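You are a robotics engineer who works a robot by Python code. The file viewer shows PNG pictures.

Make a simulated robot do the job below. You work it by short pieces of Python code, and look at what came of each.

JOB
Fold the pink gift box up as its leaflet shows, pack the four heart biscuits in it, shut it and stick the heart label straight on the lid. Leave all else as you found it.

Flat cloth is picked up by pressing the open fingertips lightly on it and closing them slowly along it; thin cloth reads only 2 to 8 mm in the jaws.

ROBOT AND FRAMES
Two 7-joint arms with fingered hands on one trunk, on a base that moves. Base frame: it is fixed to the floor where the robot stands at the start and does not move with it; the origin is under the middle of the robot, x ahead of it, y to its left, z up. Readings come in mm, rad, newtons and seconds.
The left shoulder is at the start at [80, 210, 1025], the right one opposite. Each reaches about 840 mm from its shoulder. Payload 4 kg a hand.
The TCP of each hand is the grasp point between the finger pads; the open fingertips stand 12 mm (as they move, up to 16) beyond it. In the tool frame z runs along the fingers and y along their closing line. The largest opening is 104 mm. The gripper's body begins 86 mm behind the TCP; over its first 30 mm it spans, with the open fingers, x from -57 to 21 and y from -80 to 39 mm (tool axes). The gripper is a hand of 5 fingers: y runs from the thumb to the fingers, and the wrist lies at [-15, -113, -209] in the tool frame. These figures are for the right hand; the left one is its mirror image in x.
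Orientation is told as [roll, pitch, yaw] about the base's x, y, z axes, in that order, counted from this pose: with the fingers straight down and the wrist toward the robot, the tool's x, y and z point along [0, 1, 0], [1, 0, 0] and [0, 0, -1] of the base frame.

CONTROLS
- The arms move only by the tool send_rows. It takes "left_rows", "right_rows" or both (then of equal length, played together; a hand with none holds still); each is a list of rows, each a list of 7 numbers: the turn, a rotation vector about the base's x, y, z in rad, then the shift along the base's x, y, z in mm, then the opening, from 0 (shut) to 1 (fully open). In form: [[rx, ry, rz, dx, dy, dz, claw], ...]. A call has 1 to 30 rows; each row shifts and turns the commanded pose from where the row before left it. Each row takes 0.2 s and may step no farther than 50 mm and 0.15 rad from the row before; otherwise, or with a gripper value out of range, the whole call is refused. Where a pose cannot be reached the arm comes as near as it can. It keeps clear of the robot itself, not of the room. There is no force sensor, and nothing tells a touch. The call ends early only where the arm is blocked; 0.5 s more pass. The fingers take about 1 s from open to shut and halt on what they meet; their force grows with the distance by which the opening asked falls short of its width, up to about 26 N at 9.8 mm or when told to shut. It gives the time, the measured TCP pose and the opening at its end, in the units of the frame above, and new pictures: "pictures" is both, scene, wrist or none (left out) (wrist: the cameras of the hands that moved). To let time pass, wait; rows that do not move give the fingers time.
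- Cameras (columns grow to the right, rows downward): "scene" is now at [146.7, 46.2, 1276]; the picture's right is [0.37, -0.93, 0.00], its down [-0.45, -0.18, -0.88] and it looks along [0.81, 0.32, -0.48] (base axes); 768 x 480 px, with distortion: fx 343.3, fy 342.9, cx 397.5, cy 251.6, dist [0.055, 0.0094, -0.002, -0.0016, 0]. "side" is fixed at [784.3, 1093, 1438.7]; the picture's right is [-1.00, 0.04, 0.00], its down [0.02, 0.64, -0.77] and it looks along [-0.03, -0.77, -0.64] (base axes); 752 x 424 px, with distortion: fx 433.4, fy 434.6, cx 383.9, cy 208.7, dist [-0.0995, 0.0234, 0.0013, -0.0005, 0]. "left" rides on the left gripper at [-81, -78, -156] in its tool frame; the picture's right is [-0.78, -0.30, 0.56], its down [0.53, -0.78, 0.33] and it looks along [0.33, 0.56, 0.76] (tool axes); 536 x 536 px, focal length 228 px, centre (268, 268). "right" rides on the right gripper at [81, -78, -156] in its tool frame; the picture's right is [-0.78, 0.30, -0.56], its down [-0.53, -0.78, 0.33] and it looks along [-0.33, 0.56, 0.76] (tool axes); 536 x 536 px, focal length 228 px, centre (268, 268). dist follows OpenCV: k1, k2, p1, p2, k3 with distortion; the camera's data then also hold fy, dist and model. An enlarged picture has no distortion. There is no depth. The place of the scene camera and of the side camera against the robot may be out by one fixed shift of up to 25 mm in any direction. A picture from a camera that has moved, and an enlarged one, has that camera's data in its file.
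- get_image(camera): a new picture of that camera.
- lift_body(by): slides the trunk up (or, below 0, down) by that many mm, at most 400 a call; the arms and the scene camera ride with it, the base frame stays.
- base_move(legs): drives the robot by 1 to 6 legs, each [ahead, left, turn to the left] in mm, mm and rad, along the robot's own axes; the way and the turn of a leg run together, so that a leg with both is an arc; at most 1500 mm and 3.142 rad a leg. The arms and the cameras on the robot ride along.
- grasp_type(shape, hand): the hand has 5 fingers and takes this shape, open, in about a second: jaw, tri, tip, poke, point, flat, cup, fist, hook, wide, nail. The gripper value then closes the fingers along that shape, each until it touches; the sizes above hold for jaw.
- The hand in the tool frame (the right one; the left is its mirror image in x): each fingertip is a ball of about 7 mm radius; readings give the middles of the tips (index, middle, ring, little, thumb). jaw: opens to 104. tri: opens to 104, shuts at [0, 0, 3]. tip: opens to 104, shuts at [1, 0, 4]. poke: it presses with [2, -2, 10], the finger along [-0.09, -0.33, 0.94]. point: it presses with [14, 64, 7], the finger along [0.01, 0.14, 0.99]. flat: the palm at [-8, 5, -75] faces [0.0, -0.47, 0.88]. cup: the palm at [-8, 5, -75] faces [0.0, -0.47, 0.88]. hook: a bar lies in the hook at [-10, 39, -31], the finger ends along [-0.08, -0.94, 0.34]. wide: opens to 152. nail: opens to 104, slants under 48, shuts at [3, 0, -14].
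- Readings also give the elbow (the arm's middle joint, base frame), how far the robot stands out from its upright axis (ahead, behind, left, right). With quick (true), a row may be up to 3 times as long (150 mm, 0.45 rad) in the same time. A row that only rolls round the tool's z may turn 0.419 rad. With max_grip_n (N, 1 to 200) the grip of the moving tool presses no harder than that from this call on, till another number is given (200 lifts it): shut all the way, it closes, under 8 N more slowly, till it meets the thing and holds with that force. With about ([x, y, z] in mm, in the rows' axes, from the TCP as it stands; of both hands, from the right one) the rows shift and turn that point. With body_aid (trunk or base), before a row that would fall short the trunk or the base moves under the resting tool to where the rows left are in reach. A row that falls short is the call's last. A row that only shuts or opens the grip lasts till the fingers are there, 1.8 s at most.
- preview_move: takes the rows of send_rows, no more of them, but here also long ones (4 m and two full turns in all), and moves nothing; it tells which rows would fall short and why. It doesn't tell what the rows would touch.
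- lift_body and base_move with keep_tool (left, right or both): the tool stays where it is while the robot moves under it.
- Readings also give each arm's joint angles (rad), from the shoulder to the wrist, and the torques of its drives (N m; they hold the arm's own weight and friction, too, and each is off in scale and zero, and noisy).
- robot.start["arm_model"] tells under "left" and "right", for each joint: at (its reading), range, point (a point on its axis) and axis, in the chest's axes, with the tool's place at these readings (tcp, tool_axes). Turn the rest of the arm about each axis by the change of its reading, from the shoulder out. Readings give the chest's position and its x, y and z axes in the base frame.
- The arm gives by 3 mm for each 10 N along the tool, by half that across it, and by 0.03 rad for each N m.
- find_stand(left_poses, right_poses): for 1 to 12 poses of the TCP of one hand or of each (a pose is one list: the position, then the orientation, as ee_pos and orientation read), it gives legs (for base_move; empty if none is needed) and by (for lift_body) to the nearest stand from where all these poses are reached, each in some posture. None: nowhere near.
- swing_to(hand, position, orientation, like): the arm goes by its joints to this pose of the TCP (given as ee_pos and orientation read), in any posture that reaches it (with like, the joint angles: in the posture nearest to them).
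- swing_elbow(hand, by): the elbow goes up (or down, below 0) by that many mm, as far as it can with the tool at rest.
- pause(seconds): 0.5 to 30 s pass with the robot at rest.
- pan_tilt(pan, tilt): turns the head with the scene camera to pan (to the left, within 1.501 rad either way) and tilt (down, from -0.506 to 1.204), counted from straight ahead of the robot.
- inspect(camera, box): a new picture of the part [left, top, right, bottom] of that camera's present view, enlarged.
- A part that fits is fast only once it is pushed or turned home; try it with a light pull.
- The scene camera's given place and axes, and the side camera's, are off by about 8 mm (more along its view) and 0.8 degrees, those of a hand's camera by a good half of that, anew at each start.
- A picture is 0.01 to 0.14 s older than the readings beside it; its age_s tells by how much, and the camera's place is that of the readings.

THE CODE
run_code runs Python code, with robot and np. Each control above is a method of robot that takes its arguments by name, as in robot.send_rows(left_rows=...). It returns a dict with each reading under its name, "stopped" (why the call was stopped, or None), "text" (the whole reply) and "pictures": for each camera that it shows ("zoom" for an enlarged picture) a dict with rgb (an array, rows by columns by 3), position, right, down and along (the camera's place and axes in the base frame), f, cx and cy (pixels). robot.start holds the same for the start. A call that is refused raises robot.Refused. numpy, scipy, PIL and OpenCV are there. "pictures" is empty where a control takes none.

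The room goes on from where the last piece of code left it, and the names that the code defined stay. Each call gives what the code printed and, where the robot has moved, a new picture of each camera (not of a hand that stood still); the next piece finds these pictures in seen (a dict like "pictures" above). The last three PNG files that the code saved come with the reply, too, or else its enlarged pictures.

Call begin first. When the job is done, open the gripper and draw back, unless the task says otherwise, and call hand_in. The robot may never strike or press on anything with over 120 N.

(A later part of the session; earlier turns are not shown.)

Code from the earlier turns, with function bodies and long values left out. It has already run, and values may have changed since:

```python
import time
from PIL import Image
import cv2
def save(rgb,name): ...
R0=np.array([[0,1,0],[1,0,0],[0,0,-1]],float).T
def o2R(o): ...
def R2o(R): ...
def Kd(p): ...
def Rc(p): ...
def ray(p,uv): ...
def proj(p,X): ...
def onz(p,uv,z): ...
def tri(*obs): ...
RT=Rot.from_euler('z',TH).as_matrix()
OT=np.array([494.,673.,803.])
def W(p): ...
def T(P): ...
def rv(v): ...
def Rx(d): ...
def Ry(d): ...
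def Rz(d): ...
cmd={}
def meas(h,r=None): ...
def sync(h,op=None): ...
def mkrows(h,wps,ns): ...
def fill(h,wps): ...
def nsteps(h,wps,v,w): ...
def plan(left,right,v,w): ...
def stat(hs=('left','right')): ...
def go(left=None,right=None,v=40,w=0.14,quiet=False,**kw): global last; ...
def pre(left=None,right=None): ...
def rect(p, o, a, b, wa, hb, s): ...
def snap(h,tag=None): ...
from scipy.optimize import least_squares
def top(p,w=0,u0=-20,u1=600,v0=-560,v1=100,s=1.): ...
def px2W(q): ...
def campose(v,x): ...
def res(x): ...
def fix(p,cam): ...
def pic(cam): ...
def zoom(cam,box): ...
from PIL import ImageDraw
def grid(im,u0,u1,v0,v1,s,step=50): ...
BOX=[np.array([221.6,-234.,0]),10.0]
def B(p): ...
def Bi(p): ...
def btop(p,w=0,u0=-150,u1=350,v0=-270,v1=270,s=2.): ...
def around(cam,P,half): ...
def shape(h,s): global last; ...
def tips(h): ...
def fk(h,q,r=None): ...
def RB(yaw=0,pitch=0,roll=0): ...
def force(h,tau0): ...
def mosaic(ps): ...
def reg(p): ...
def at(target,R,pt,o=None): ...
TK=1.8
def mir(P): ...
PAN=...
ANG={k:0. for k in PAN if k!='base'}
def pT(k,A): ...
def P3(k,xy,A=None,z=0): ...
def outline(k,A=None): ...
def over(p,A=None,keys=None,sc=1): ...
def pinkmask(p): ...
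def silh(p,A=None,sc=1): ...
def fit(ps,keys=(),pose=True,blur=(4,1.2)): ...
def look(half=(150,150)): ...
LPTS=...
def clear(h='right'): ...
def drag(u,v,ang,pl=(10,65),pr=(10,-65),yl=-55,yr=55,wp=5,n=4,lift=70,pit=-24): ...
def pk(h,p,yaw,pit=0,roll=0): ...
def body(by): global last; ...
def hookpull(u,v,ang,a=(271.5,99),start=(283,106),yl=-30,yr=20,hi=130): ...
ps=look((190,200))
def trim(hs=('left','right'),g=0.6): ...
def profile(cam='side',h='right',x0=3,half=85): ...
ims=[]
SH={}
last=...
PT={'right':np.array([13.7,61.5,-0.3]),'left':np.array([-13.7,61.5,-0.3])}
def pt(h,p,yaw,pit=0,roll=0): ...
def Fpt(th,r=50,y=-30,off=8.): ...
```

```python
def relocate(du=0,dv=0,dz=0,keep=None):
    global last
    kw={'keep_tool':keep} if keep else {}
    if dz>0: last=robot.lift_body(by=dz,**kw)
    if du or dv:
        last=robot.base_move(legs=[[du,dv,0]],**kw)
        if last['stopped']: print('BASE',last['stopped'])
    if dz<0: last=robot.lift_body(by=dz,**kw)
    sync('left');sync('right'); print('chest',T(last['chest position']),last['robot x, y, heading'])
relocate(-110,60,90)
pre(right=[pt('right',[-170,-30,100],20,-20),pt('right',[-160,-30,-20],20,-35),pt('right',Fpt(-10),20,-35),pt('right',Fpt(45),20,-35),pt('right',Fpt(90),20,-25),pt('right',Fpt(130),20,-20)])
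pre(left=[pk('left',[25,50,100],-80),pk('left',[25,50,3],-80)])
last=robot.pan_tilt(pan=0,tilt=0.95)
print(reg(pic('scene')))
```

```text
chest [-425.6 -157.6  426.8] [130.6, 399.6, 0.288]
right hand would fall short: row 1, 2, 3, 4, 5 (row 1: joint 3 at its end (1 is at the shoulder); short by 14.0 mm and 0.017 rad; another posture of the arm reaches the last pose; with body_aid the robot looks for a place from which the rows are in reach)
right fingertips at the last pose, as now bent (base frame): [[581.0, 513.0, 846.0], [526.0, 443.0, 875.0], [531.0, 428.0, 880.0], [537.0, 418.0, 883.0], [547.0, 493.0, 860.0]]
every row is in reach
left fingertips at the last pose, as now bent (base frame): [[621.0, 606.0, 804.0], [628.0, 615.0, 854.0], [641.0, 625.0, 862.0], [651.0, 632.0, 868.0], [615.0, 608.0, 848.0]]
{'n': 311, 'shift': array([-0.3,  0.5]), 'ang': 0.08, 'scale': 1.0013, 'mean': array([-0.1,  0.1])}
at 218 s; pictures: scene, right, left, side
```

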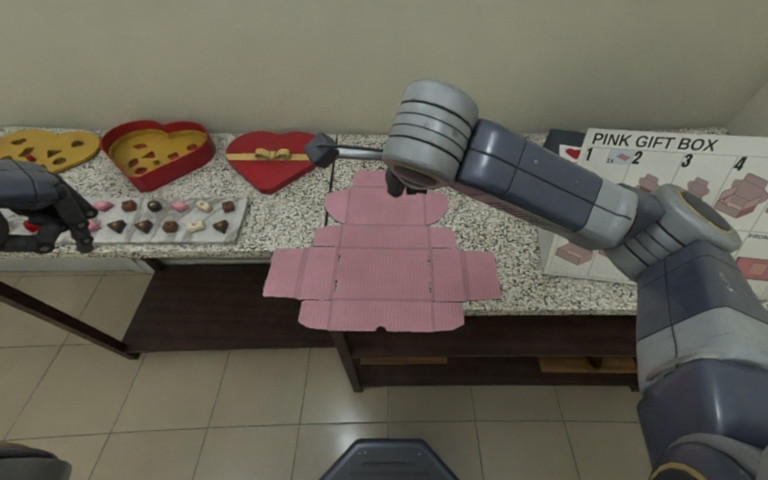

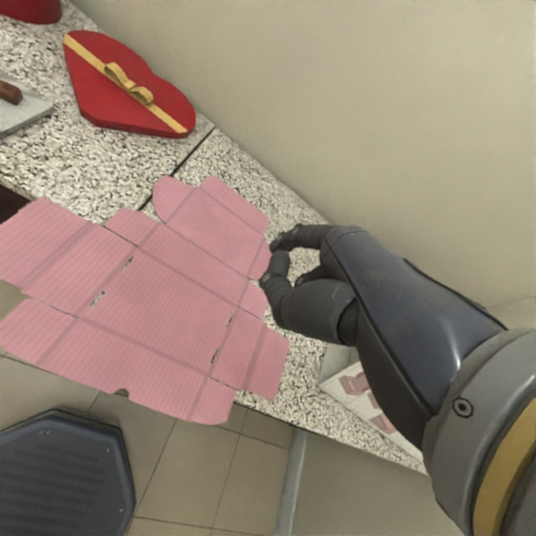

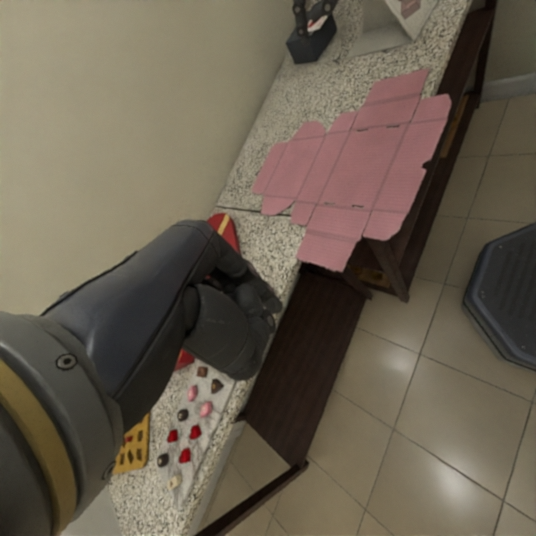

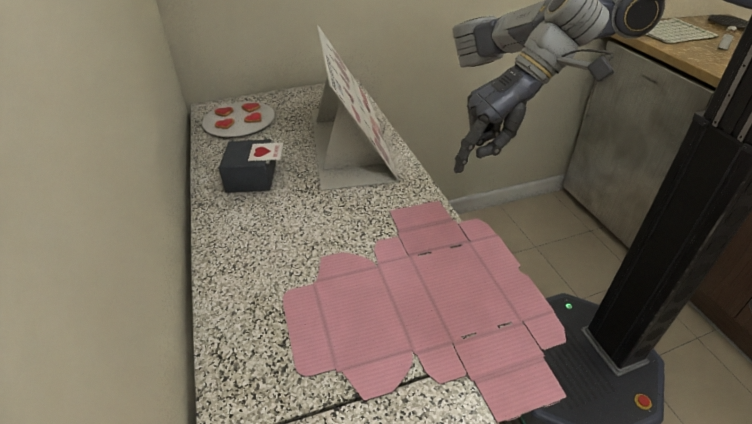

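```python
shape('right','nail'); go(right=[(None,None,0.44)],quiet=True); last=robot.pause(seconds=0.5); print(last['right_fingertips'])
TNH={'right':np.array([0.8,-30.6,-14.5]),'left':np.array([-0.8,-30.6,-14.5])}
def tn(h,p,yaw,pit=0,roll=0): return at(B(p),RB(yaw,pit,roll),TNH[h])
def pre(left=None,right=None):
    H,rows=plan(left,right,4000,6)
    r=robot.preview_move(**{h+'_rows':x for h,x in rows.items()}); print([l[:260] for l in r['text'].split('\n') if 'fingertips' not in l])
for yaw in (0,15):
  pre(right=[tn('right',[-160,-35,100],yaw,-10),tn('right',[-155,-35,-12],yaw,-28),tn('right',Fpt(-4,57),yaw,-28),tn('right',Fpt(45,57),yaw,-25),tn('right',Fpt(90,57),yaw,-20),tn('right',Fpt(130,57),yaw,-20)])
```

```text
[[1.1, 29.8, -14.1], [-8.7, -4.2, -47.5], [-25.3, -8.0, -55.2], [-37.3, -8.5, -62.3], [1.2, -31.1, -13.3]]
['every row is in reach']
['every row is in reach']
at 221 s; pictures: scene, right, side
```

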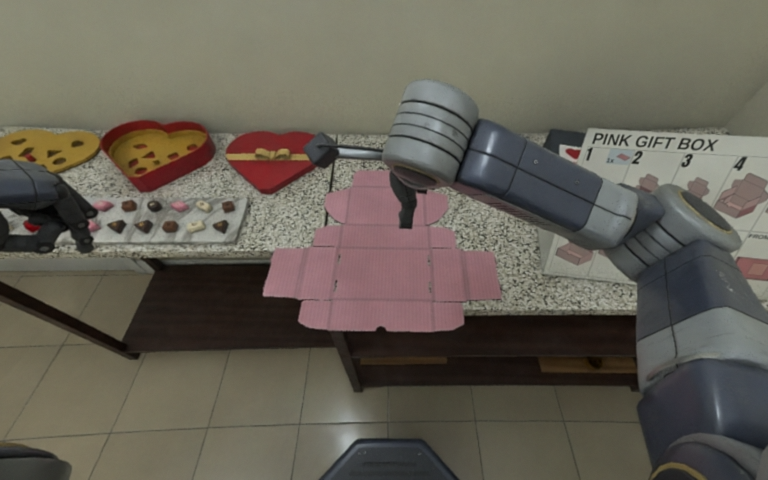

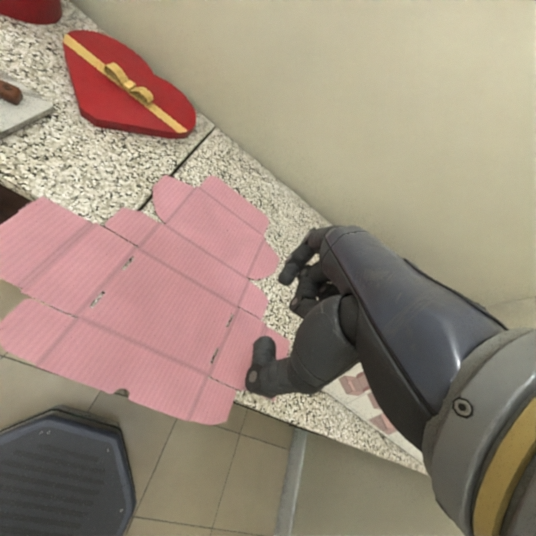

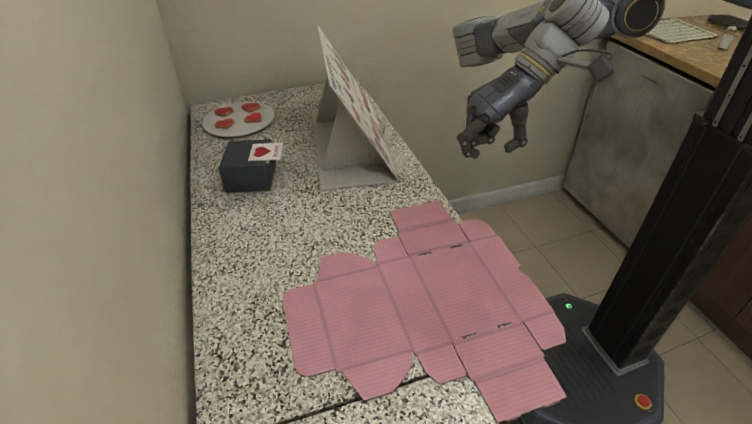

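```python
go(right=[tn('right',[-160,-35,100],0,-10)],left=[pk('left',[15,55,80],-80)]); trim()
go(left=[pk('left',[15,55,20],-80)],right=[tn('right',[-155,-35,-12],0,-30)],v=25); trim()
go(left=[pk('left',[15,55,2],-80)],right=[tn('right',Fpt(-4,56,-35),0,-30)],v=10,quiet=True)
tau0=np.array(last['right_joint torques']); print(Bi(tips('left')[0]),Bi(tips('right')[4]))
for th in (15,30,45):
    go(right=[tn('right',Fpt(th,56,-35),0,-28)],v=8,quiet=True); print(th,Fpt(th,56,-35),Bi(tips('right')[4]),last['right_fingertips'][4],force('right',tau0))
for k in ('F',): ANG[k]=45
ps=look((150,150)); save(np.vstack([over(p)[:,:752] for p in ps]),'a.png')
```

```text
left pos [ 94.2 -95.7  81.1] err [ 0.  -2.4 -1.8] rot err [ 0.   0.2 -0.1] gap 0.1 q [0.59, 1.33, -1.76, 1.28, 1.91, -0.86, -0.92] elb [-114.7  230.8  361. ]
right pos [ -51.9 -184.4   90.3] err [-0.8 -1.4 -0.7] rot err [ 0.3 -0.1  0.3] gap 46.0 q [0.42, 0.98, -1.96, 2.07, 0.06, -1.72, 1.73] elb [-125.3 -489.6  265.7]
left pos [ 93.8 -92.8  22.2] err [-0.3  0.6 -0.7] rot err [ 0.   0.1 -0.1] gap 0.1 q [0.57, 1.23, -1.81, 1.18, 1.91, -0.8, -1.03] elb [-119.7  216.8  331.4]
right pos [ -43.2 -182.5  -10.1] err [ 1.8  0.5 -0.8] rot err [-0.  -0.1  0.1] gap 46.0 q [0.31, 0.8, -2.35, 1.69, -0.45, -1.72, 2.12] elb [-136.8 -453.8  227.2]
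[14.2 56.   8.8] [-122.   -36.2  -12. ]
15 [-122.7  -35.     7.7] [-124.   -35.3    6.4] [1.2, -31.1, -13.3] [-1.6 -2.8 -0.8]
30 [-119.  -35.   22.] [-119.7  -36.6   23.8] [1.5, -30.0, -15.7] [-4.6 -1.  -2.1]
45 [-111.8  -35.    34.8] [-113.6  -38.6   35.6] [0.4, -30.9, -15.0] [-4.2  0.8 -5.3]
at 229 s; pictures: scene, right, left, side, a.png
```

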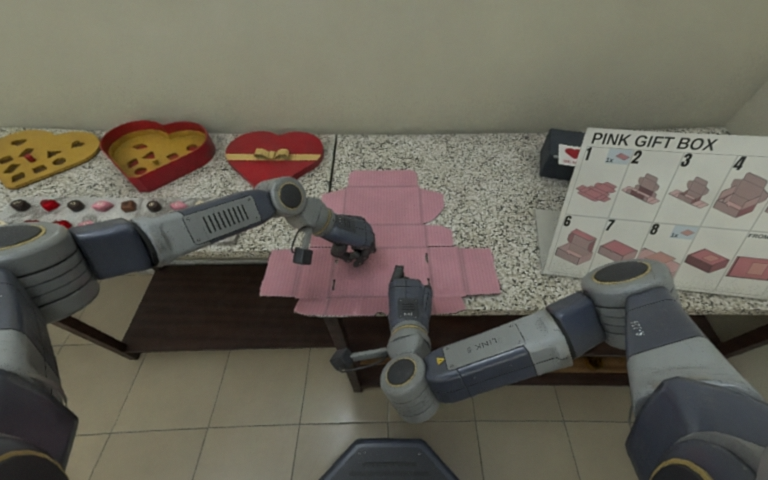

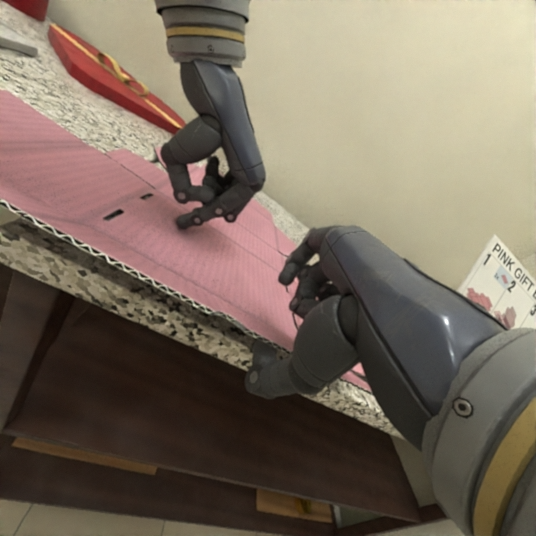

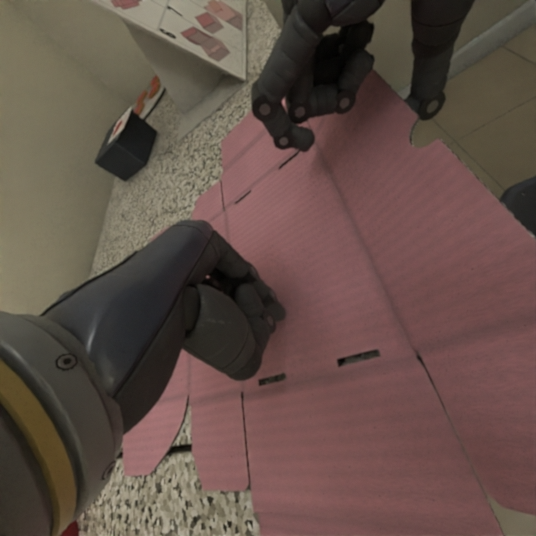

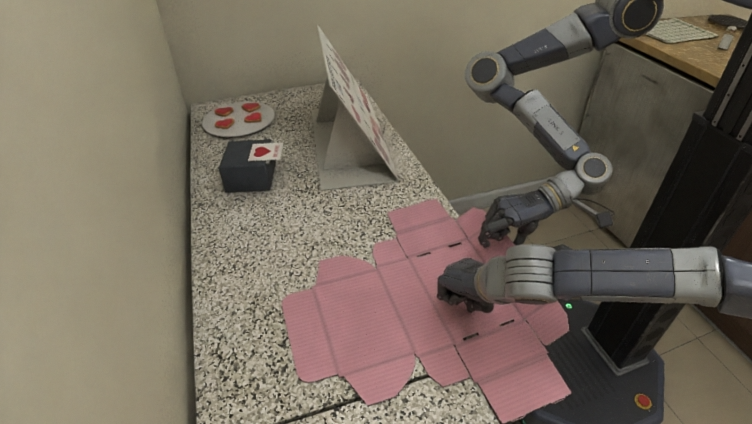

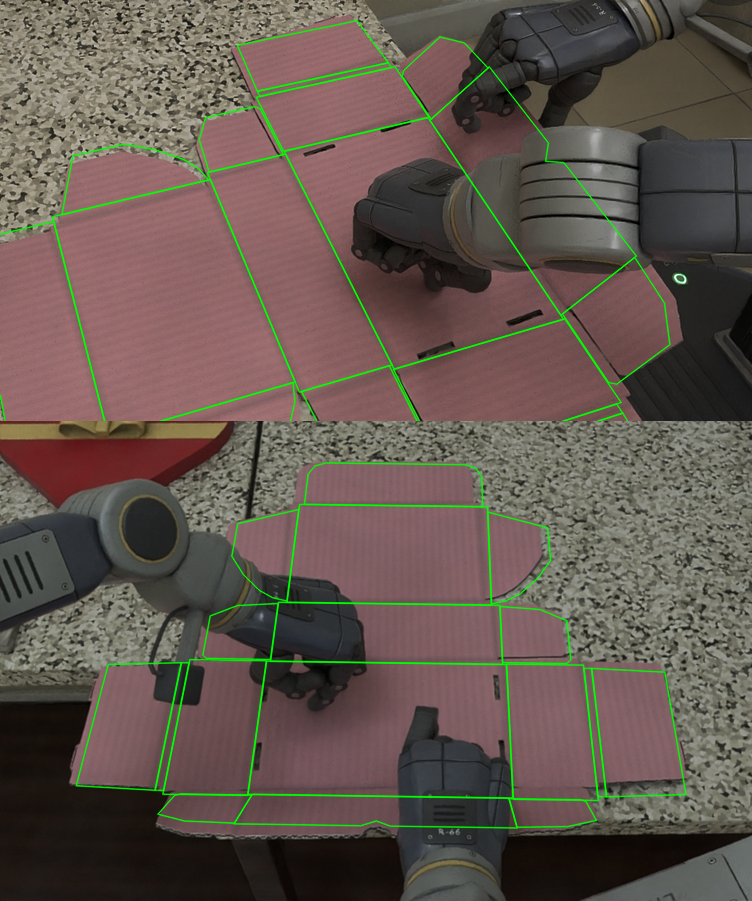

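```python
print(Bi(tips('left')[0]),last['left_fingertips'][0]); stat()
ANG.update(bz=0.,brx=0.,bry=0.)
def pT(k,A):
    par,hp,ax,_=PAN[k]
    if par is None: return Ry(A['bry'])@Rx(A['brx']),np.array([0,0,TK/2+A['bz']])
    R,t=pT(par,A); Q=rv(np.array([ax[0],ax[1],0.])*np.radians(A[k])); h=np.array([hp[0],hp[1],0.])
    return R@Q,R@(h-Q@h)+t
ps=look((190,200))+[pic('left'),pic('right')]
fit(ps,['F','bz','brx','bry','K'])
save(np.hstack([over(p) for p in ps[2:]]),'a.png')
save(around('right',B([-66,60,10]),90)['rgb'],'b.png')
```

```text
[14.  58.1 15.1] [-3.3, -6.8, -0.2]
left pos [ 96.  -97.3  15. ] err [ 1.9 -4.  10.1] rot err [-0.4 -0.1  0.2] gap 0.1 q [0.55, 1.2, -1.79, 1.14, 1.9, -0.8, -1.06] elb [-118.2  212.5  322.6]
right pos [  -3.1 -186.9   37. ] err [-1.4 -3.2  0.6] rot err [ 0.1 -0.2  0. ] gap 46.2 q [0.36, 0.94, -2.23, 1.8, -0.33, -1.64, 2.0] elb [-122.7 -475.   256.4]
BOX [  78.6 -146.2] 0.68 {'F': 31.5, 'bz': 5.8, 'brx': -0.0, 'bry': 3.4, 'K': 3.1}
at 229 s; pictures: a.png, b.png
```

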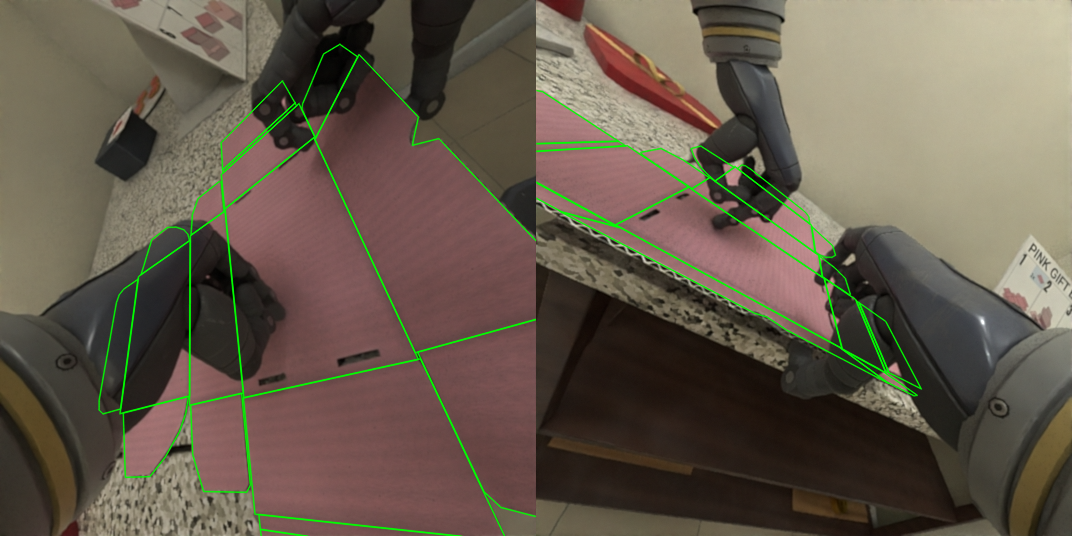

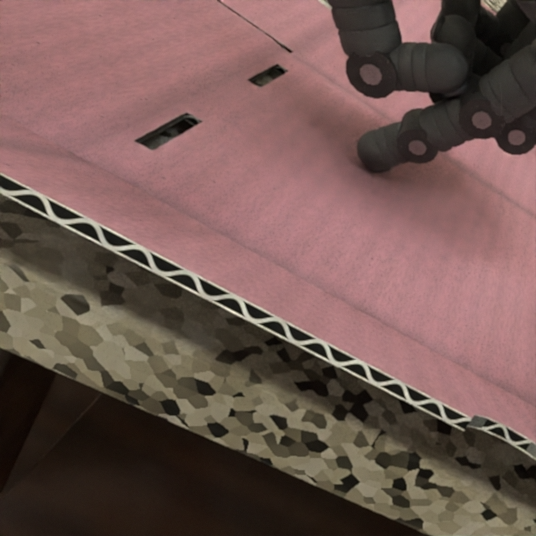

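```python
go(right=[tn('right',Fpt(30,56,-35),0,-28),tn('right',Fpt(15,56,-35),0,-28),tn('right',Fpt(-6,56,-35),0,-30)],v=10,quiet=True)
ANG.update(bz=0.,brx=0.,bry=0.,K=0,F=15)
def allp(): return look((190,200))+[pic('left'),pic('right')]
ps=allp(); fit(ps,['F','K'])
last=robot.pause(seconds=5)
ps=allp(); fit(ps,['F','K'])
save(np.hstack([over(p) for p in ps[2:]]),'a.png')
```

```text
BOX [  78.9 -145.8] 0.77 {'F': 10.1, 'K': 0.2}
BOX [  79.2 -146.4] 0.79 {'F': 9.9, 'K': 0.1}
at 236 s; pictures: scene, right, left, side, a.png
```

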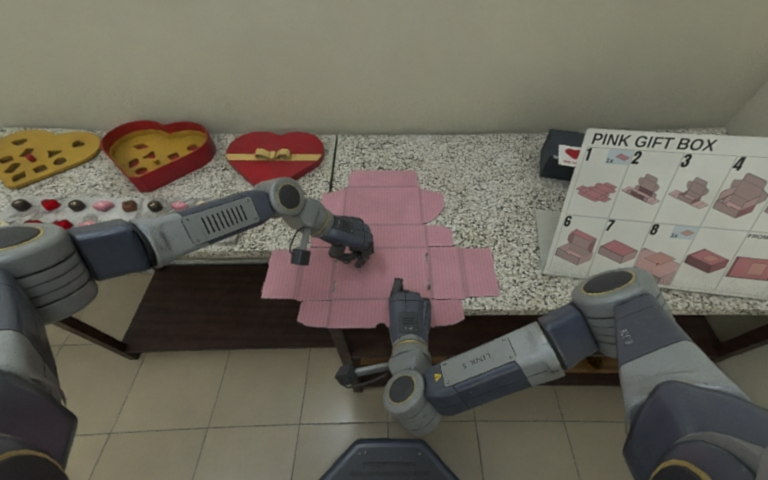

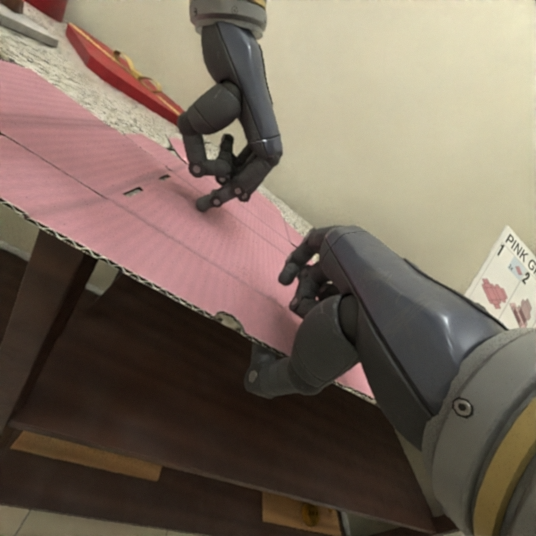

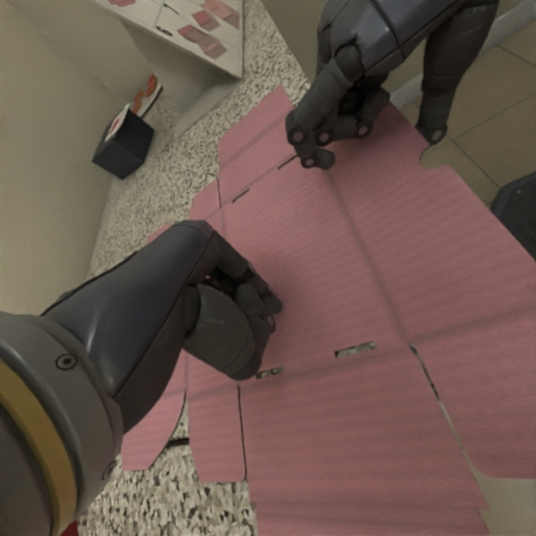

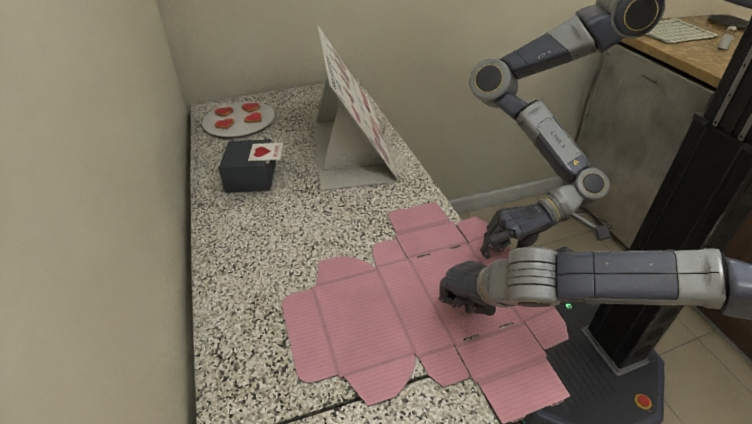

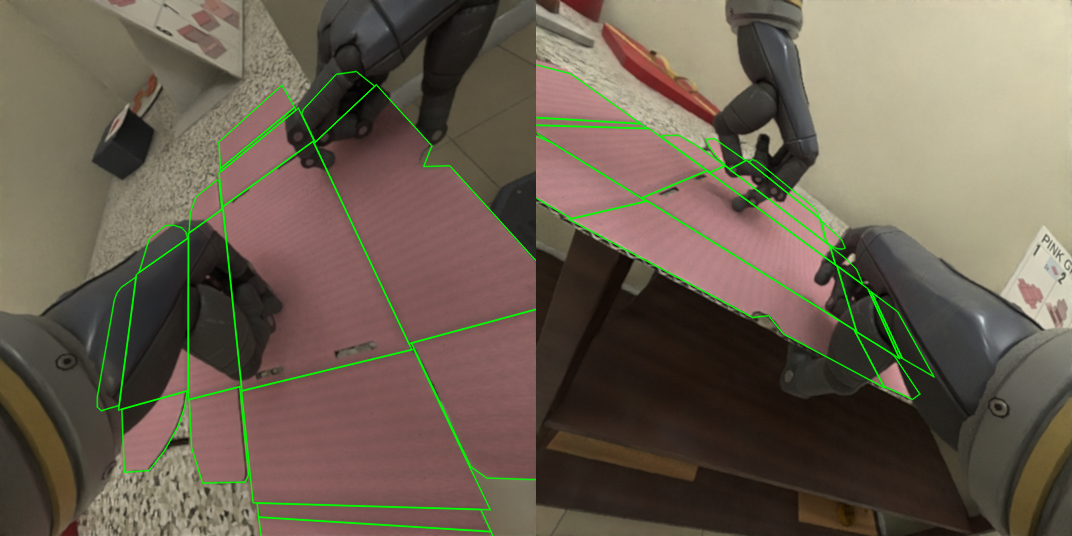

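```python
TK=2.8
MCP={'i':(7,33,-79),'m':(-11,34,-78),'r':(-28,29,-80),'l':(-44,22,-84)}; CMC=(5,-28,-95)
CURL={'m':[(-10,34,-30),(-9,5,-31),(-8.5,-4.5,-46)],'r':[(-26,25,-35),(-25,0,-38),(-25,-7,-54)],'l':[(-40,15,-46),(-38,-3,-48),(-37,-9,-61)]}
def chains(s,o):
    if s=='poke': return dict(CURL,i=[(4,16,-34),(3,7,-10),(2.5,-0.5,2.8)],t=[(5,-45,-53),(5,-21,-26),(5.6,-3,-42)])
    if s=='point': return dict(i=[(11,53,-38),(13,61,-13),(13.7,61.5,-0.3)],t=[(12,-18,-48),(16,10,-26),(18.5,30,-27)],m=[(-10,22,-32),(-9,-3,-40),(-8.7,-6.8,-57)],r=[(-26,16,-37),(-25,-7,-46),(-25,-10,-64)],l=[(-40,12,-47),(-38,-5,-51),(-37,-9,-65)])
    if s=='nail': return dict(CURL,i=[(3,57,-41),(2,46,-18),(1,29.7,-14)],t=[(3,-45,-55),(1,-51,-21),(0.8,-30.6,-14.5)])
    f=lambda a,b,c: float(np.interp(o,[0.1,0.5,1],[a,b,c]))
    g=7.5+52*o
    th=[(3,f(-34,-43,-42),-51),(1,f(-23,-42,-54),f(-15,-16,-18)),(0,-g,2.5)]
    ix=[(6,f(30,45,49),f(-32,-34,-36)),(6,f(22,41,57),f(-7,-9,-11)),(6 if s!='tip' else 0,g,3.5)]
    if s=='tip': return dict(CURL,i=ix,t=th)
    if s=='jaw': return dict(i=ix,t=th,m=[(-11,f(41,55,64),f(-31,-35,-41)),(-11,f(28,47,65),f(-6,-9,-13)),(-11,g,4)],r=[(-28,f(34,48,56),f(-35,-37,-42)),(-28,f(23,42,61),f(-11,-13,-15)),(-28,g,0)],l=[(-43,f(24,38,46),f(-46,-48,-54)),(-43,f(19,36,54),f(-26,-28,-33)),(-43,g,f(-12,-14,-19))])
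def spheres(h,s,o=1.):
    C=chains(s,o); out=[]
    def seg(a,b,r0,r1,n):
        for t in np.linspace(0,1,6)[1:]: out.append((*(np.array(a)*(1-t)+np.array(b)*t),r0+(r1-r0)*t,n))
    for k in 'imrl':
        P=[MCP[k]]+C[k]; out.append((*P[0],10,k+'0'))
        for j,(r0,r1) in enumerate([(9,8),(8,7.5),(7.5,7)]): seg(P[j],P[j+1],r0,r1,k+str(j+1))
    P=[CMC]+C['t']
    for j,(r0,r1) in enumerate([(17,11),(9.5,8.5),(8,7.5)]): seg(P[j],P[j+1],r0,r1,'t'+str(j+1))
    for x_ in (5,-17,-40): seg((x_,30,-82),(x_*0.5-7,-50,-118),14,20,'palm')
    seg((-15,-50,-120),(-15,-75,-155),32,38,'cuff'); seg((-15,-75,-155),(-15,-113,-209),38,52,'wrist'); seg((10,-70,-150),(81,-78,-156),8,12,'stalk'); out.append((86,-86,-168,26,'cam'))
    X=np.array([q[:3] for q in out],float); X[:,0]*=(1 if h=='right' else -1)
    return X,np.array([q[3] for q in out],float),[q[4] for q in out]
def pdist(Xb,k,A):
    R,t=pT(k,{**ANG,**(A or {})}); L=(Xb-t)@R; poly=np.array(PAN[k][3],np.float32)
    d2=np.array([max(0,-cv2.pointPolygonTest(poly,(float(a),float(b)),True)) for a,b in L[:,:2]])
    return np.hypot(d2,np.maximum(np.abs(L[:,2])-TK/2,0))
def check(h,pose,s,o=1.,A=None,thr=8,other=None):
    X,r_,nm=spheres(h,s,o); Xt=X@pose[1].T+pose[0]; Xb=(Xt-BOX[0])@Rz(BOX[1]); out=[]
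    for k in PAN:
        d=pdist(Xb,k,A)-r_
        for n in dict.fromkeys(nm[i] for i in np.argsort(d)[:12] if d[i]<thr): out.append('%s-%s:%.0f'%(n,k,min(d[i] for i in range(len(d)) if nm[i]==n)))
    d=np.where(Xt[:,0]+r_>-6,Xt[:,2]-r_,99); i=np.argmin(d)
    if d[i]<thr: out.append('%s-table:%.0f'%(nm[i],d[i]))
    d=np.min(np.linalg.norm(Xt[:,None]-LPTS[None],axis=2),axis=1)-r_; i=np.argmin(d)
    if d[i]<30: out.append('%s-LEAFLET:%.0f'%(nm[i],d[i]))
    if other is not None:
        X2,r2,n2=spheres('left' if h=='right' else 'right',other[1],other[2] if len(other)>2 else 1.); X2=X2@other[0][1].T+other[0][0]
        D=np.linalg.norm(Xt[:,None]-X2[None],axis=2)-r_[:,None]-r2[None]; i,j=np.unravel_index(np.argmin(D),D.shape)
        if D[i,j]<30: out.append('%s-OTHER %s:%.0f'%(nm[i],n2[j],D[i,j]))
    return ' '.join(out)
def tilt(a): return dict(bry=a,bz=328*np.sin(np.radians(a)))
A=tilt(16); q=P3('lid',(176,130),A); print(q,P3('F',(-123,-20),A))
for p_ in ([172,185,16],[176,155,16],[178,130,16]): print(check('left',tn('left',p_,-50,-22),'nail',A=A))
pre(left=[pk('left',[15,55,100],-80),tn('left',[172,185,100],-50,-22),tn('left',[172,185,16],-50,-22),tn('left',[178,130,16],-50,-22)])
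```

```text
[169.2 130.   43.5] [-114.7  -20.   134.8]
i3-fL:-3 m2-fL:6 t2-table:6
i3-lid:7 i3-fL:-2 m2-fL:1 m3-fL:2 t2-table:6
i3-lid:-1 t1-fL:-1 t2-fL:-1 m2-fL:1 m3-fL:3 i3-fL:5 t2-table:6
['every row is in reach']
at 236 s; pictures: scene, side
```

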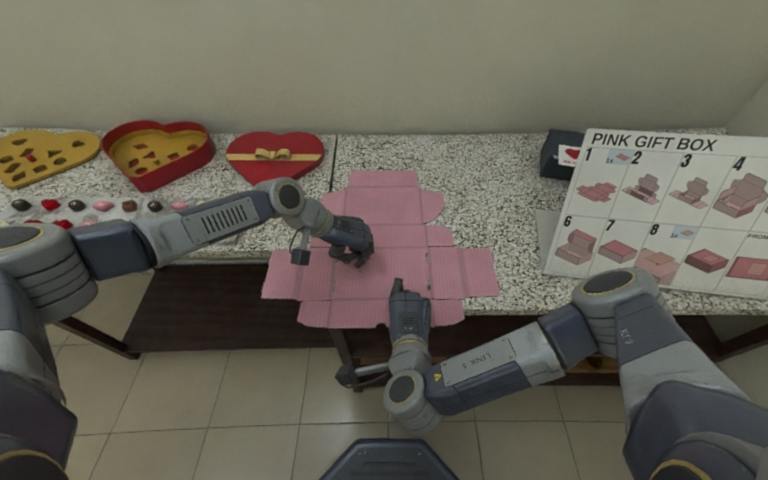

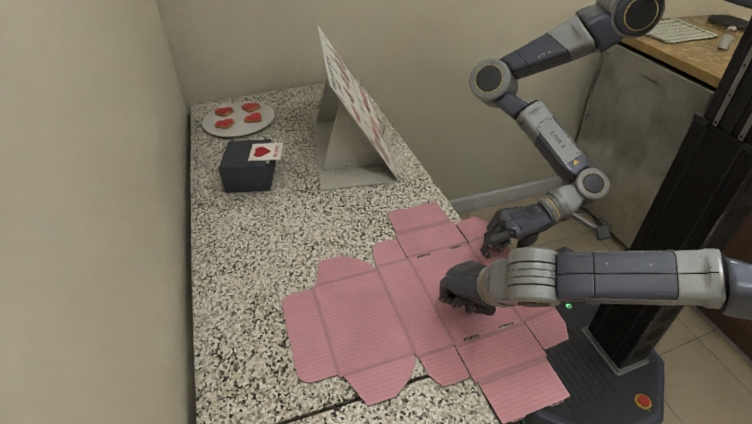

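```python
ANG.update(F=10,K=0)
go(left=[pk('left',[15,55,30],-80),pk('left',[40,150,130],-70),pk('left',[170,230,130],-55)],quiet=True); trim(['left'])
shape('left','nail'); go(left=[tn('left',[175,205,110],-55,-22)[:2]+(0.45,)],quiet=True)
def Fl(a): return P3('F',(-121,-24),tilt(a),-9)
go(right=[tn('right',Fl(-1),0,-30)],v=10,quiet=True)
go(right=[tn('right',Fl(a),0,-30+a) for a in (3,6,9,12,14)],v=8)
ANG.update(tilt(13))
ps=allp(); fit(ps,['F','K','lid','bz','brx','bry'])
save(np.vstack([over(p)[:,:752] for p in ps[:2]]),'a.png')
print(P3('fL',(176,135)),P3('fL',(200,150)))
```

```text
right pos [  -7.3 -173.6  107.3] err [-2.3 -1.2  2. ] rot err [-0.1  0.   0.2] gap 46.0 q [0.38, 1.06, -1.92, 2.0, 0.04, -1.65, 1.72] elb [-109.9 -482.3  287.3]
BOX [  83.9 -154.7] 2.84 {'F': 5.0, 'K': 7.2, 'lid': -1.1, 'bz': 78.3, 'brx': 2.0, 'bry': 18.3}
[171.9 134.5  41.3] [195.5 149.4  36.7]
at 246 s; pictures: scene, right, left, side, a.png
```

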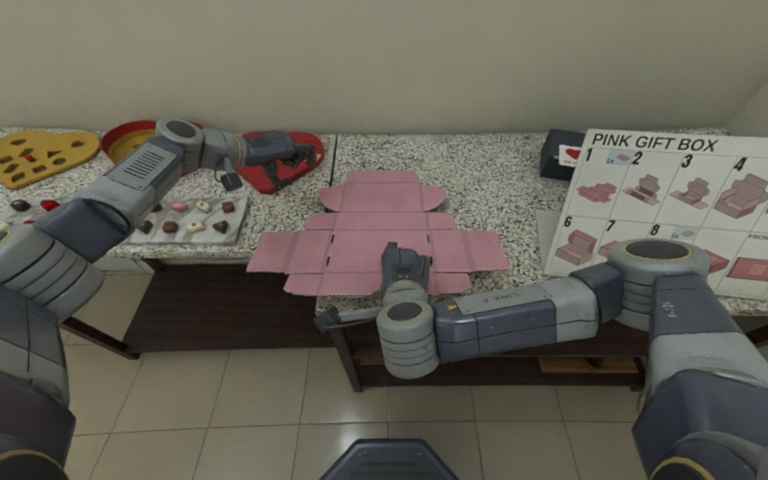

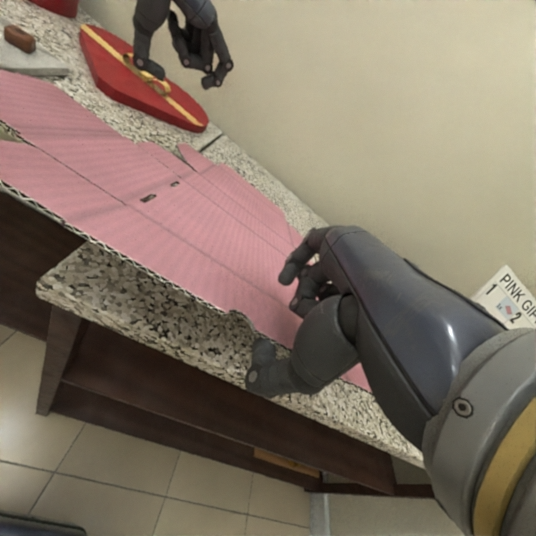

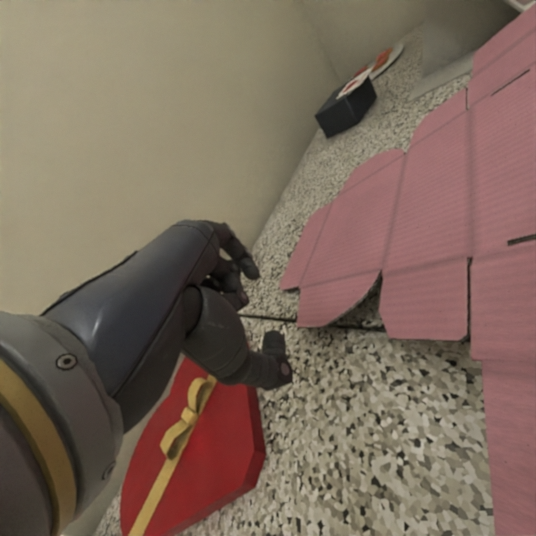

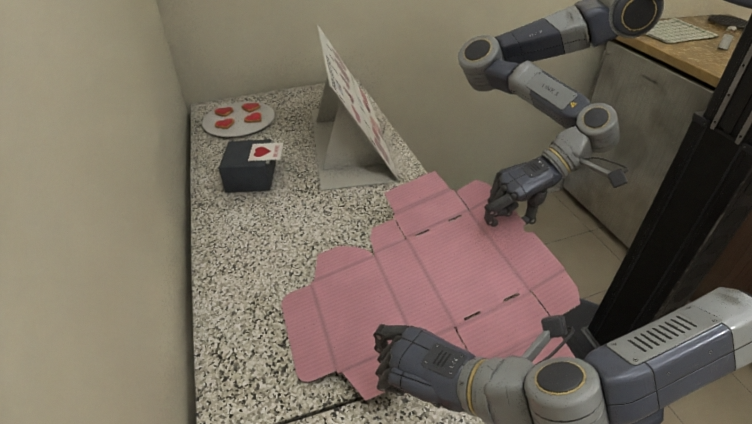

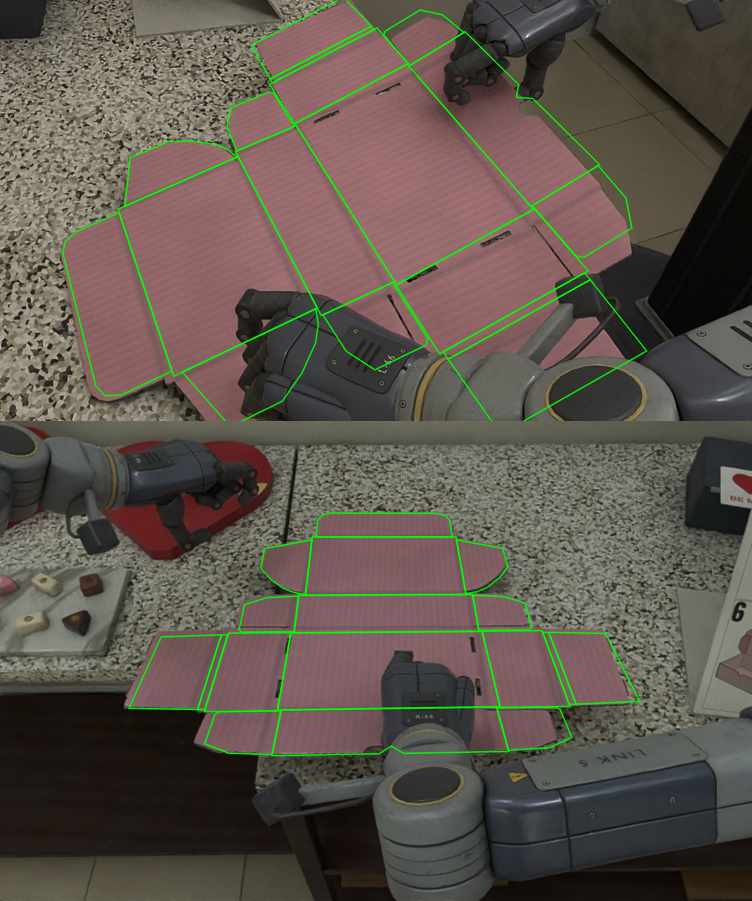

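```python
def showmask(p):
    m=pinkmask(p); im=p['rgb'].astype(float); dark=cv2.medianBlur(((im.max(2)<75)).astype(np.uint8),7)>0
    o=p['rgb'].copy(); o[m]=(0,255,0); o[dark&~m]=(0,0,255); return cv2.resize(o,(500,340))
save(np.vstack([np.hstack([showmask(p) for p in ps[:2]]),np.hstack([showmask(p) for p in ps[2:]])]),'a.png')
for p in ps:
    q=proj(p,[W(B(P3('lid',(200,0)))),W(B(P3('base',(30,60))))]).astype(int); print(p['cam'],[p['rgb'][b,a].tolist() for a,b in q if 0<=a<p['rgb'].shape[1] and 0<=b<p['rgb'].shape[0]])
```

```text
side [[146, 103, 105], [152, 107, 109]]
scene [[126, 94, 98], [134, 100, 106]]
left [[144, 102, 101]]
right [[200, 146, 148], [211, 157, 159]]
at 246 s; pictures: a.png
```

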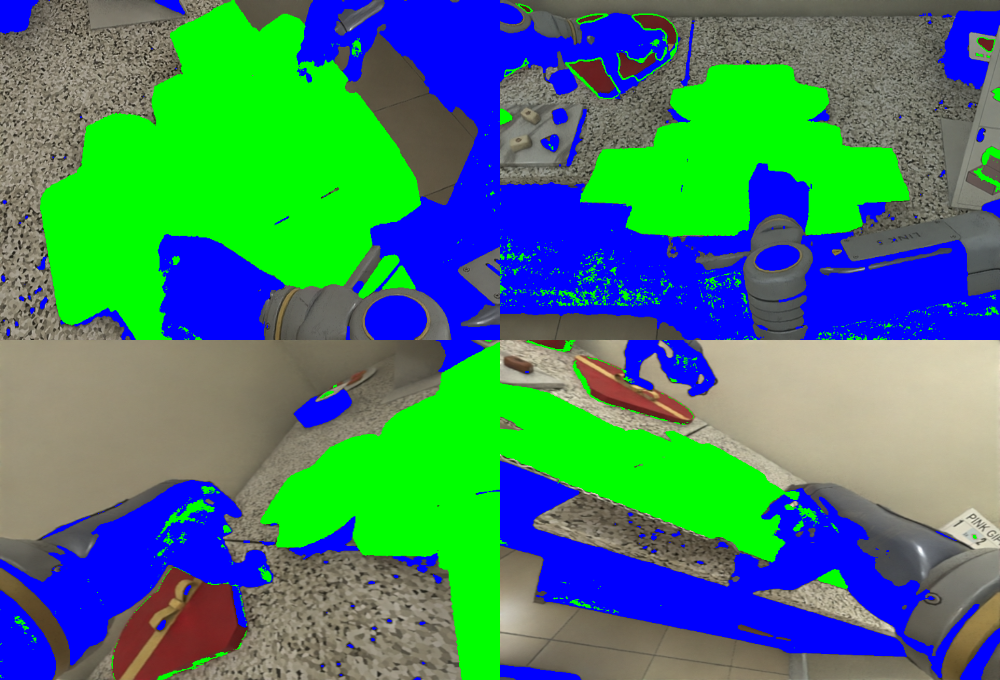

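```python
def pinkmask(p):
    im=cv2.GaussianBlur(np.ascontiguousarray(p['rgb']),(0,0),0.8).astype(float); r_,g_,b_=im[...,0],im[...,1],im[...,2]; s=r_+g_+b_+20
    return ((r_-g_)/s>0.05)&((b_-g_)/s>-0.025)&((r_-g_)/s<0.2)&(r_>52)
def robotmask(p,grow=5):
    m=np.zeros(p['rgb'].shape[:2],np.uint8)
    for h in ('left','right'):
        pos,R=meas(h); s=last[h+'_shape']; s=s if s in('poke','point','nail','tip','jaw') else 'jaw'
        X,r_,nm=spheres(h,s,min(1,last[h+'_finger_gap']/104)); X=X@R.T+pos
        if p['cam']==h: k=[i for i,n in enumerate(nm) if n not in('cam','stalk')]; X,r_=X[k],r_[k]
        P,_,_=fk(h,last[h+'_joint angles']); S=np.vstack([np.linspace(P[i],P[i+1],10) for i in range(1,5)])
        X=np.vstack([X,S]); r_=np.r_[r_,np.full(len(S),58.)]+grow
        Xw=OT+X@RT.T; Xc=(Xw-p['position'])@Rc(p).T
        for c,rr in zip(Xc,r_):
            if c[2]<rr*0.6+5: continue
            a,b=p['f']*c[0]/c[2]+p['cx'],p['f']*c[1]/c[2]+p['cy']; rad=p['f']*rr/c[2]*(np.linalg.norm(c)/c[2])**0.5
            if abs(a)<5000 and abs(b)<5000: cv2.circle(m,(int(a),int(b)),int(rad),1,-1)
    return m>0
def fit(ps,keys=(),pose=True,blur=(4,1.2),quiet=False):
    Ms=[]
    for p in ps:
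        m=pinkmask(p); Ms.append((m.astype(np.float32),(~(robotmask(p)&~m)).astype(np.float32)))
    x0=np.array(([BOX[0][0],BOX[0][1],BOX[1]] if pose else [])+[ANG[k] for k in keys],float)
    def setx(y):
        i=0
        if pose: BOX[0]=np.array([y[0],y[1],0]); BOX[1]=y[2]; i=3
        for k,a in zip(keys,y[i:]): ANG[k]=float(a)
    for b in blur:
        def rs(d):
            setx(x0+d); return np.concatenate([cv2.GaussianBlur(((silh(p)-m)*w_).astype(np.float32),(0,0),b)[::3,::3].ravel() for p,(m,w_) in zip(ps,Ms)]+[d*0.05])
        def jac(d): return np.array([(rs(d+e*.5)-rs(d-e*.5)) for e in np.eye(len(d))]).T
        s=least_squares(rs,np.zeros(len(x0)),jac=jac,max_nfev=12,x_scale=10.); x0=x0+s.x
    setx(x0); print('BOX',BOX[0][:2],round(BOX[1],2),{k:round(ANG[k],1) for k in keys})
def silh(p,A=None):
    m=np.zeros(p['rgb'].shape[:2],np.uint8)
    for k in PAN:
        O=outline(k,A); O=np.vstack([O+d for d in (np.zeros(3),)]); Xw=OT+O@RT.T
        if (((Xw-p['position'])@Rc(p).T)[:,2]<20).any(): continue
        q=np.clip(proj(p,Xw),-8000,8000); cv2.fillPoly(m,[np.round(q*16).astype(np.int32)],255,cv2.LINE_AA,4)
    return m/255.
def show(ps,name='a.png'):
    ims=[over(p) for p in ps]; ims=[cv2.resize(i,(int(i.shape[1]*430/i.shape[0]),430),interpolation=cv2.INTER_AREA) for i in ims]
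    rows=[np.hstack([ims[i]]+([ims[i+2]] if i+2<len(ims) else [])) for i in range(min(2,len(ims)))]; w_=max(r_.shape[1] for r_ in rows)
    save(np.vstack([np.pad(r_,((0,0),(0,w_-r_.shape[1]),(0,0))) for r_ in rows]),name)
t0=time.time(); fit(ps,['F','K','lid','bz','brx','bry'],blur=(8,3,1.2)); print(time.time()-t0); show(ps)
print(P3('fL',(176,135)),P3('fL',(200,150)))
for p_ in ([172,185,18],[176,155,18],[178,130,18]): print(check('left',tn('left',p_,-50,-26),'nail'))
```

```text
BOX [  87.8 -144.6] 0.53 {'F': 8.4, 'K': 3.6, 'lid': -1.1, 'bz': 75.6, 'brx': 0.0, 'bry': 15.8}
30.45495867729187
[170.9 135.   35.1] [194.2 150.   29.6]
t2-table:6
t3-fL:7 t2-table:6
t2-fL:-1 t1-fL:5 t3-fL:6 t2-table:6
at 246 s; pictures: a.png
```

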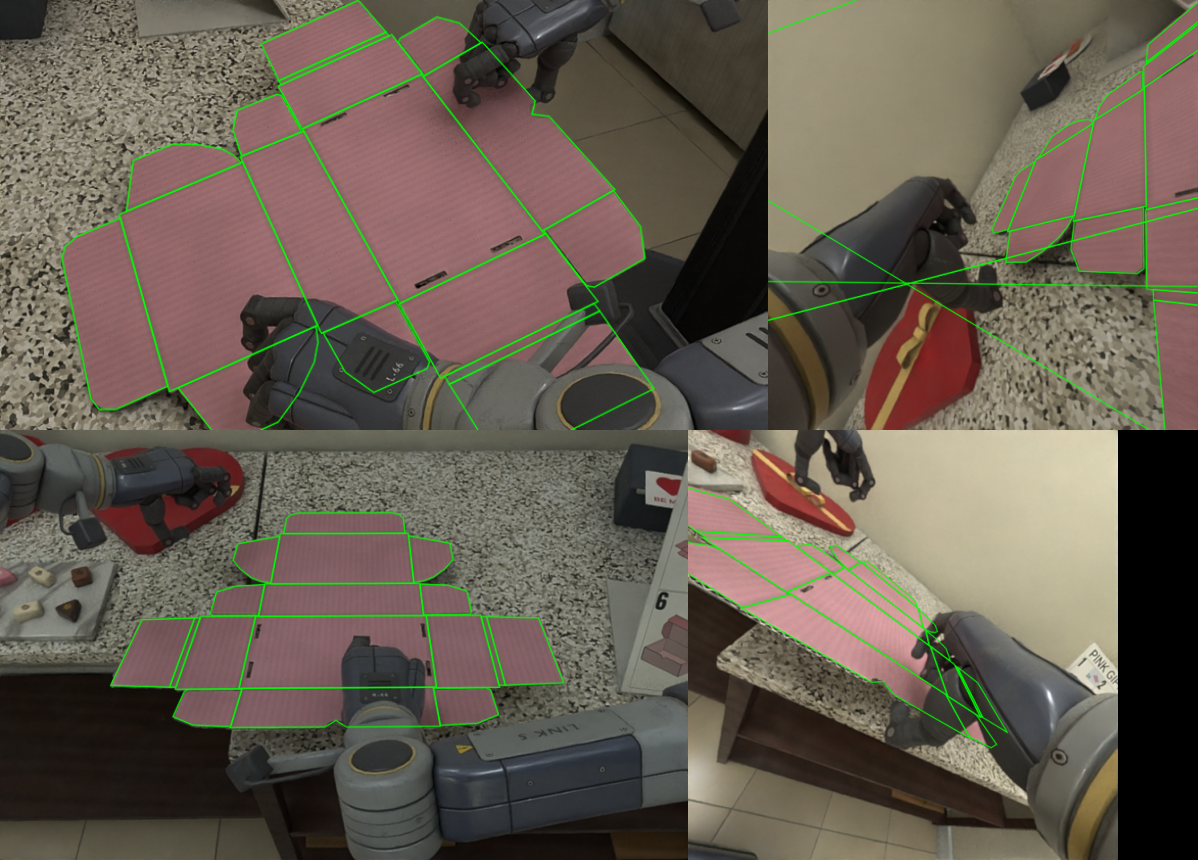

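```python
go(left=[tn('left',[178,188,60],-50,-26)],v=25); trim(['left'])
go(left=[tn('left',[178,188,19],-50,-26),tn('left',[178,155,19],-50,-26),tn('left',[178,132,20],-50,-26),tn('left',[178,131,27],-50,-26)],v=10)
print(Bi(tips('left')[4]))
a=around('left',B([178,132,28]),70)['rgb']
BT=[BOX[0].copy(),BOX[1]]
BOX[0]=np.array([79.2,-146.4,0]);BOX[1]=0.79; ANG.update(F=10,K=0,lid=0,bz=0,brx=0,bry=0)
go(right=[tn('right',Fl(a_),0,-30+a_) for a_ in (12,9,6,3,0,-1.5)],v=8)
ANG.update(K=5,brx=3,bz=10)
ps=allp(); fit(ps,['F','K','lid','fL','bz','brx','bry'],blur=(6,1.5)); show(ps)
save(np.hstack([a,around('left',B([184,132,28]),70)['rgb']]),'b.png')
```

```text
left pos [286.5  19.8  61.9] err [-0.1  0.1  1.5] rot err [0.2 0.1 0.2] gap 47.0 q [0.48, 1.1, -1.27, 0.45, 2.3, -0.83, -1.56] elb [-121.3  187.2  284.8]
left pos [285.3 -37.4  27.4] err [-1.9 -0.2  0. ] rot err [0.2 0.1 0.1] gap 47.0 q [0.34, 1.04, -1.25, 0.39, 2.34, -0.73, -1.62] elb [-112.4  155.1  270.4]
[175.5 131.4  27.8]
right pos [ -10.4 -172.    -5.4] err [-1.9  0.4  0.7] rot err [ 0.4 -0.2  0.1] gap 46.3 q [0.3, 0.84, -2.3, 1.63, -0.45, -1.62, 2.11] elb [-129.8 -454.6  239.3]
BOX [  79.6 -147.1] 2.13 {'F': 15.8, 'K': 4.0, 'lid': -5.6, 'fL': -8.2, 'bz': 13.7, 'brx': 3.1, 'bry': -7.6}
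at 254 s; pictures: scene, right, left, side, a.png, b.png
```

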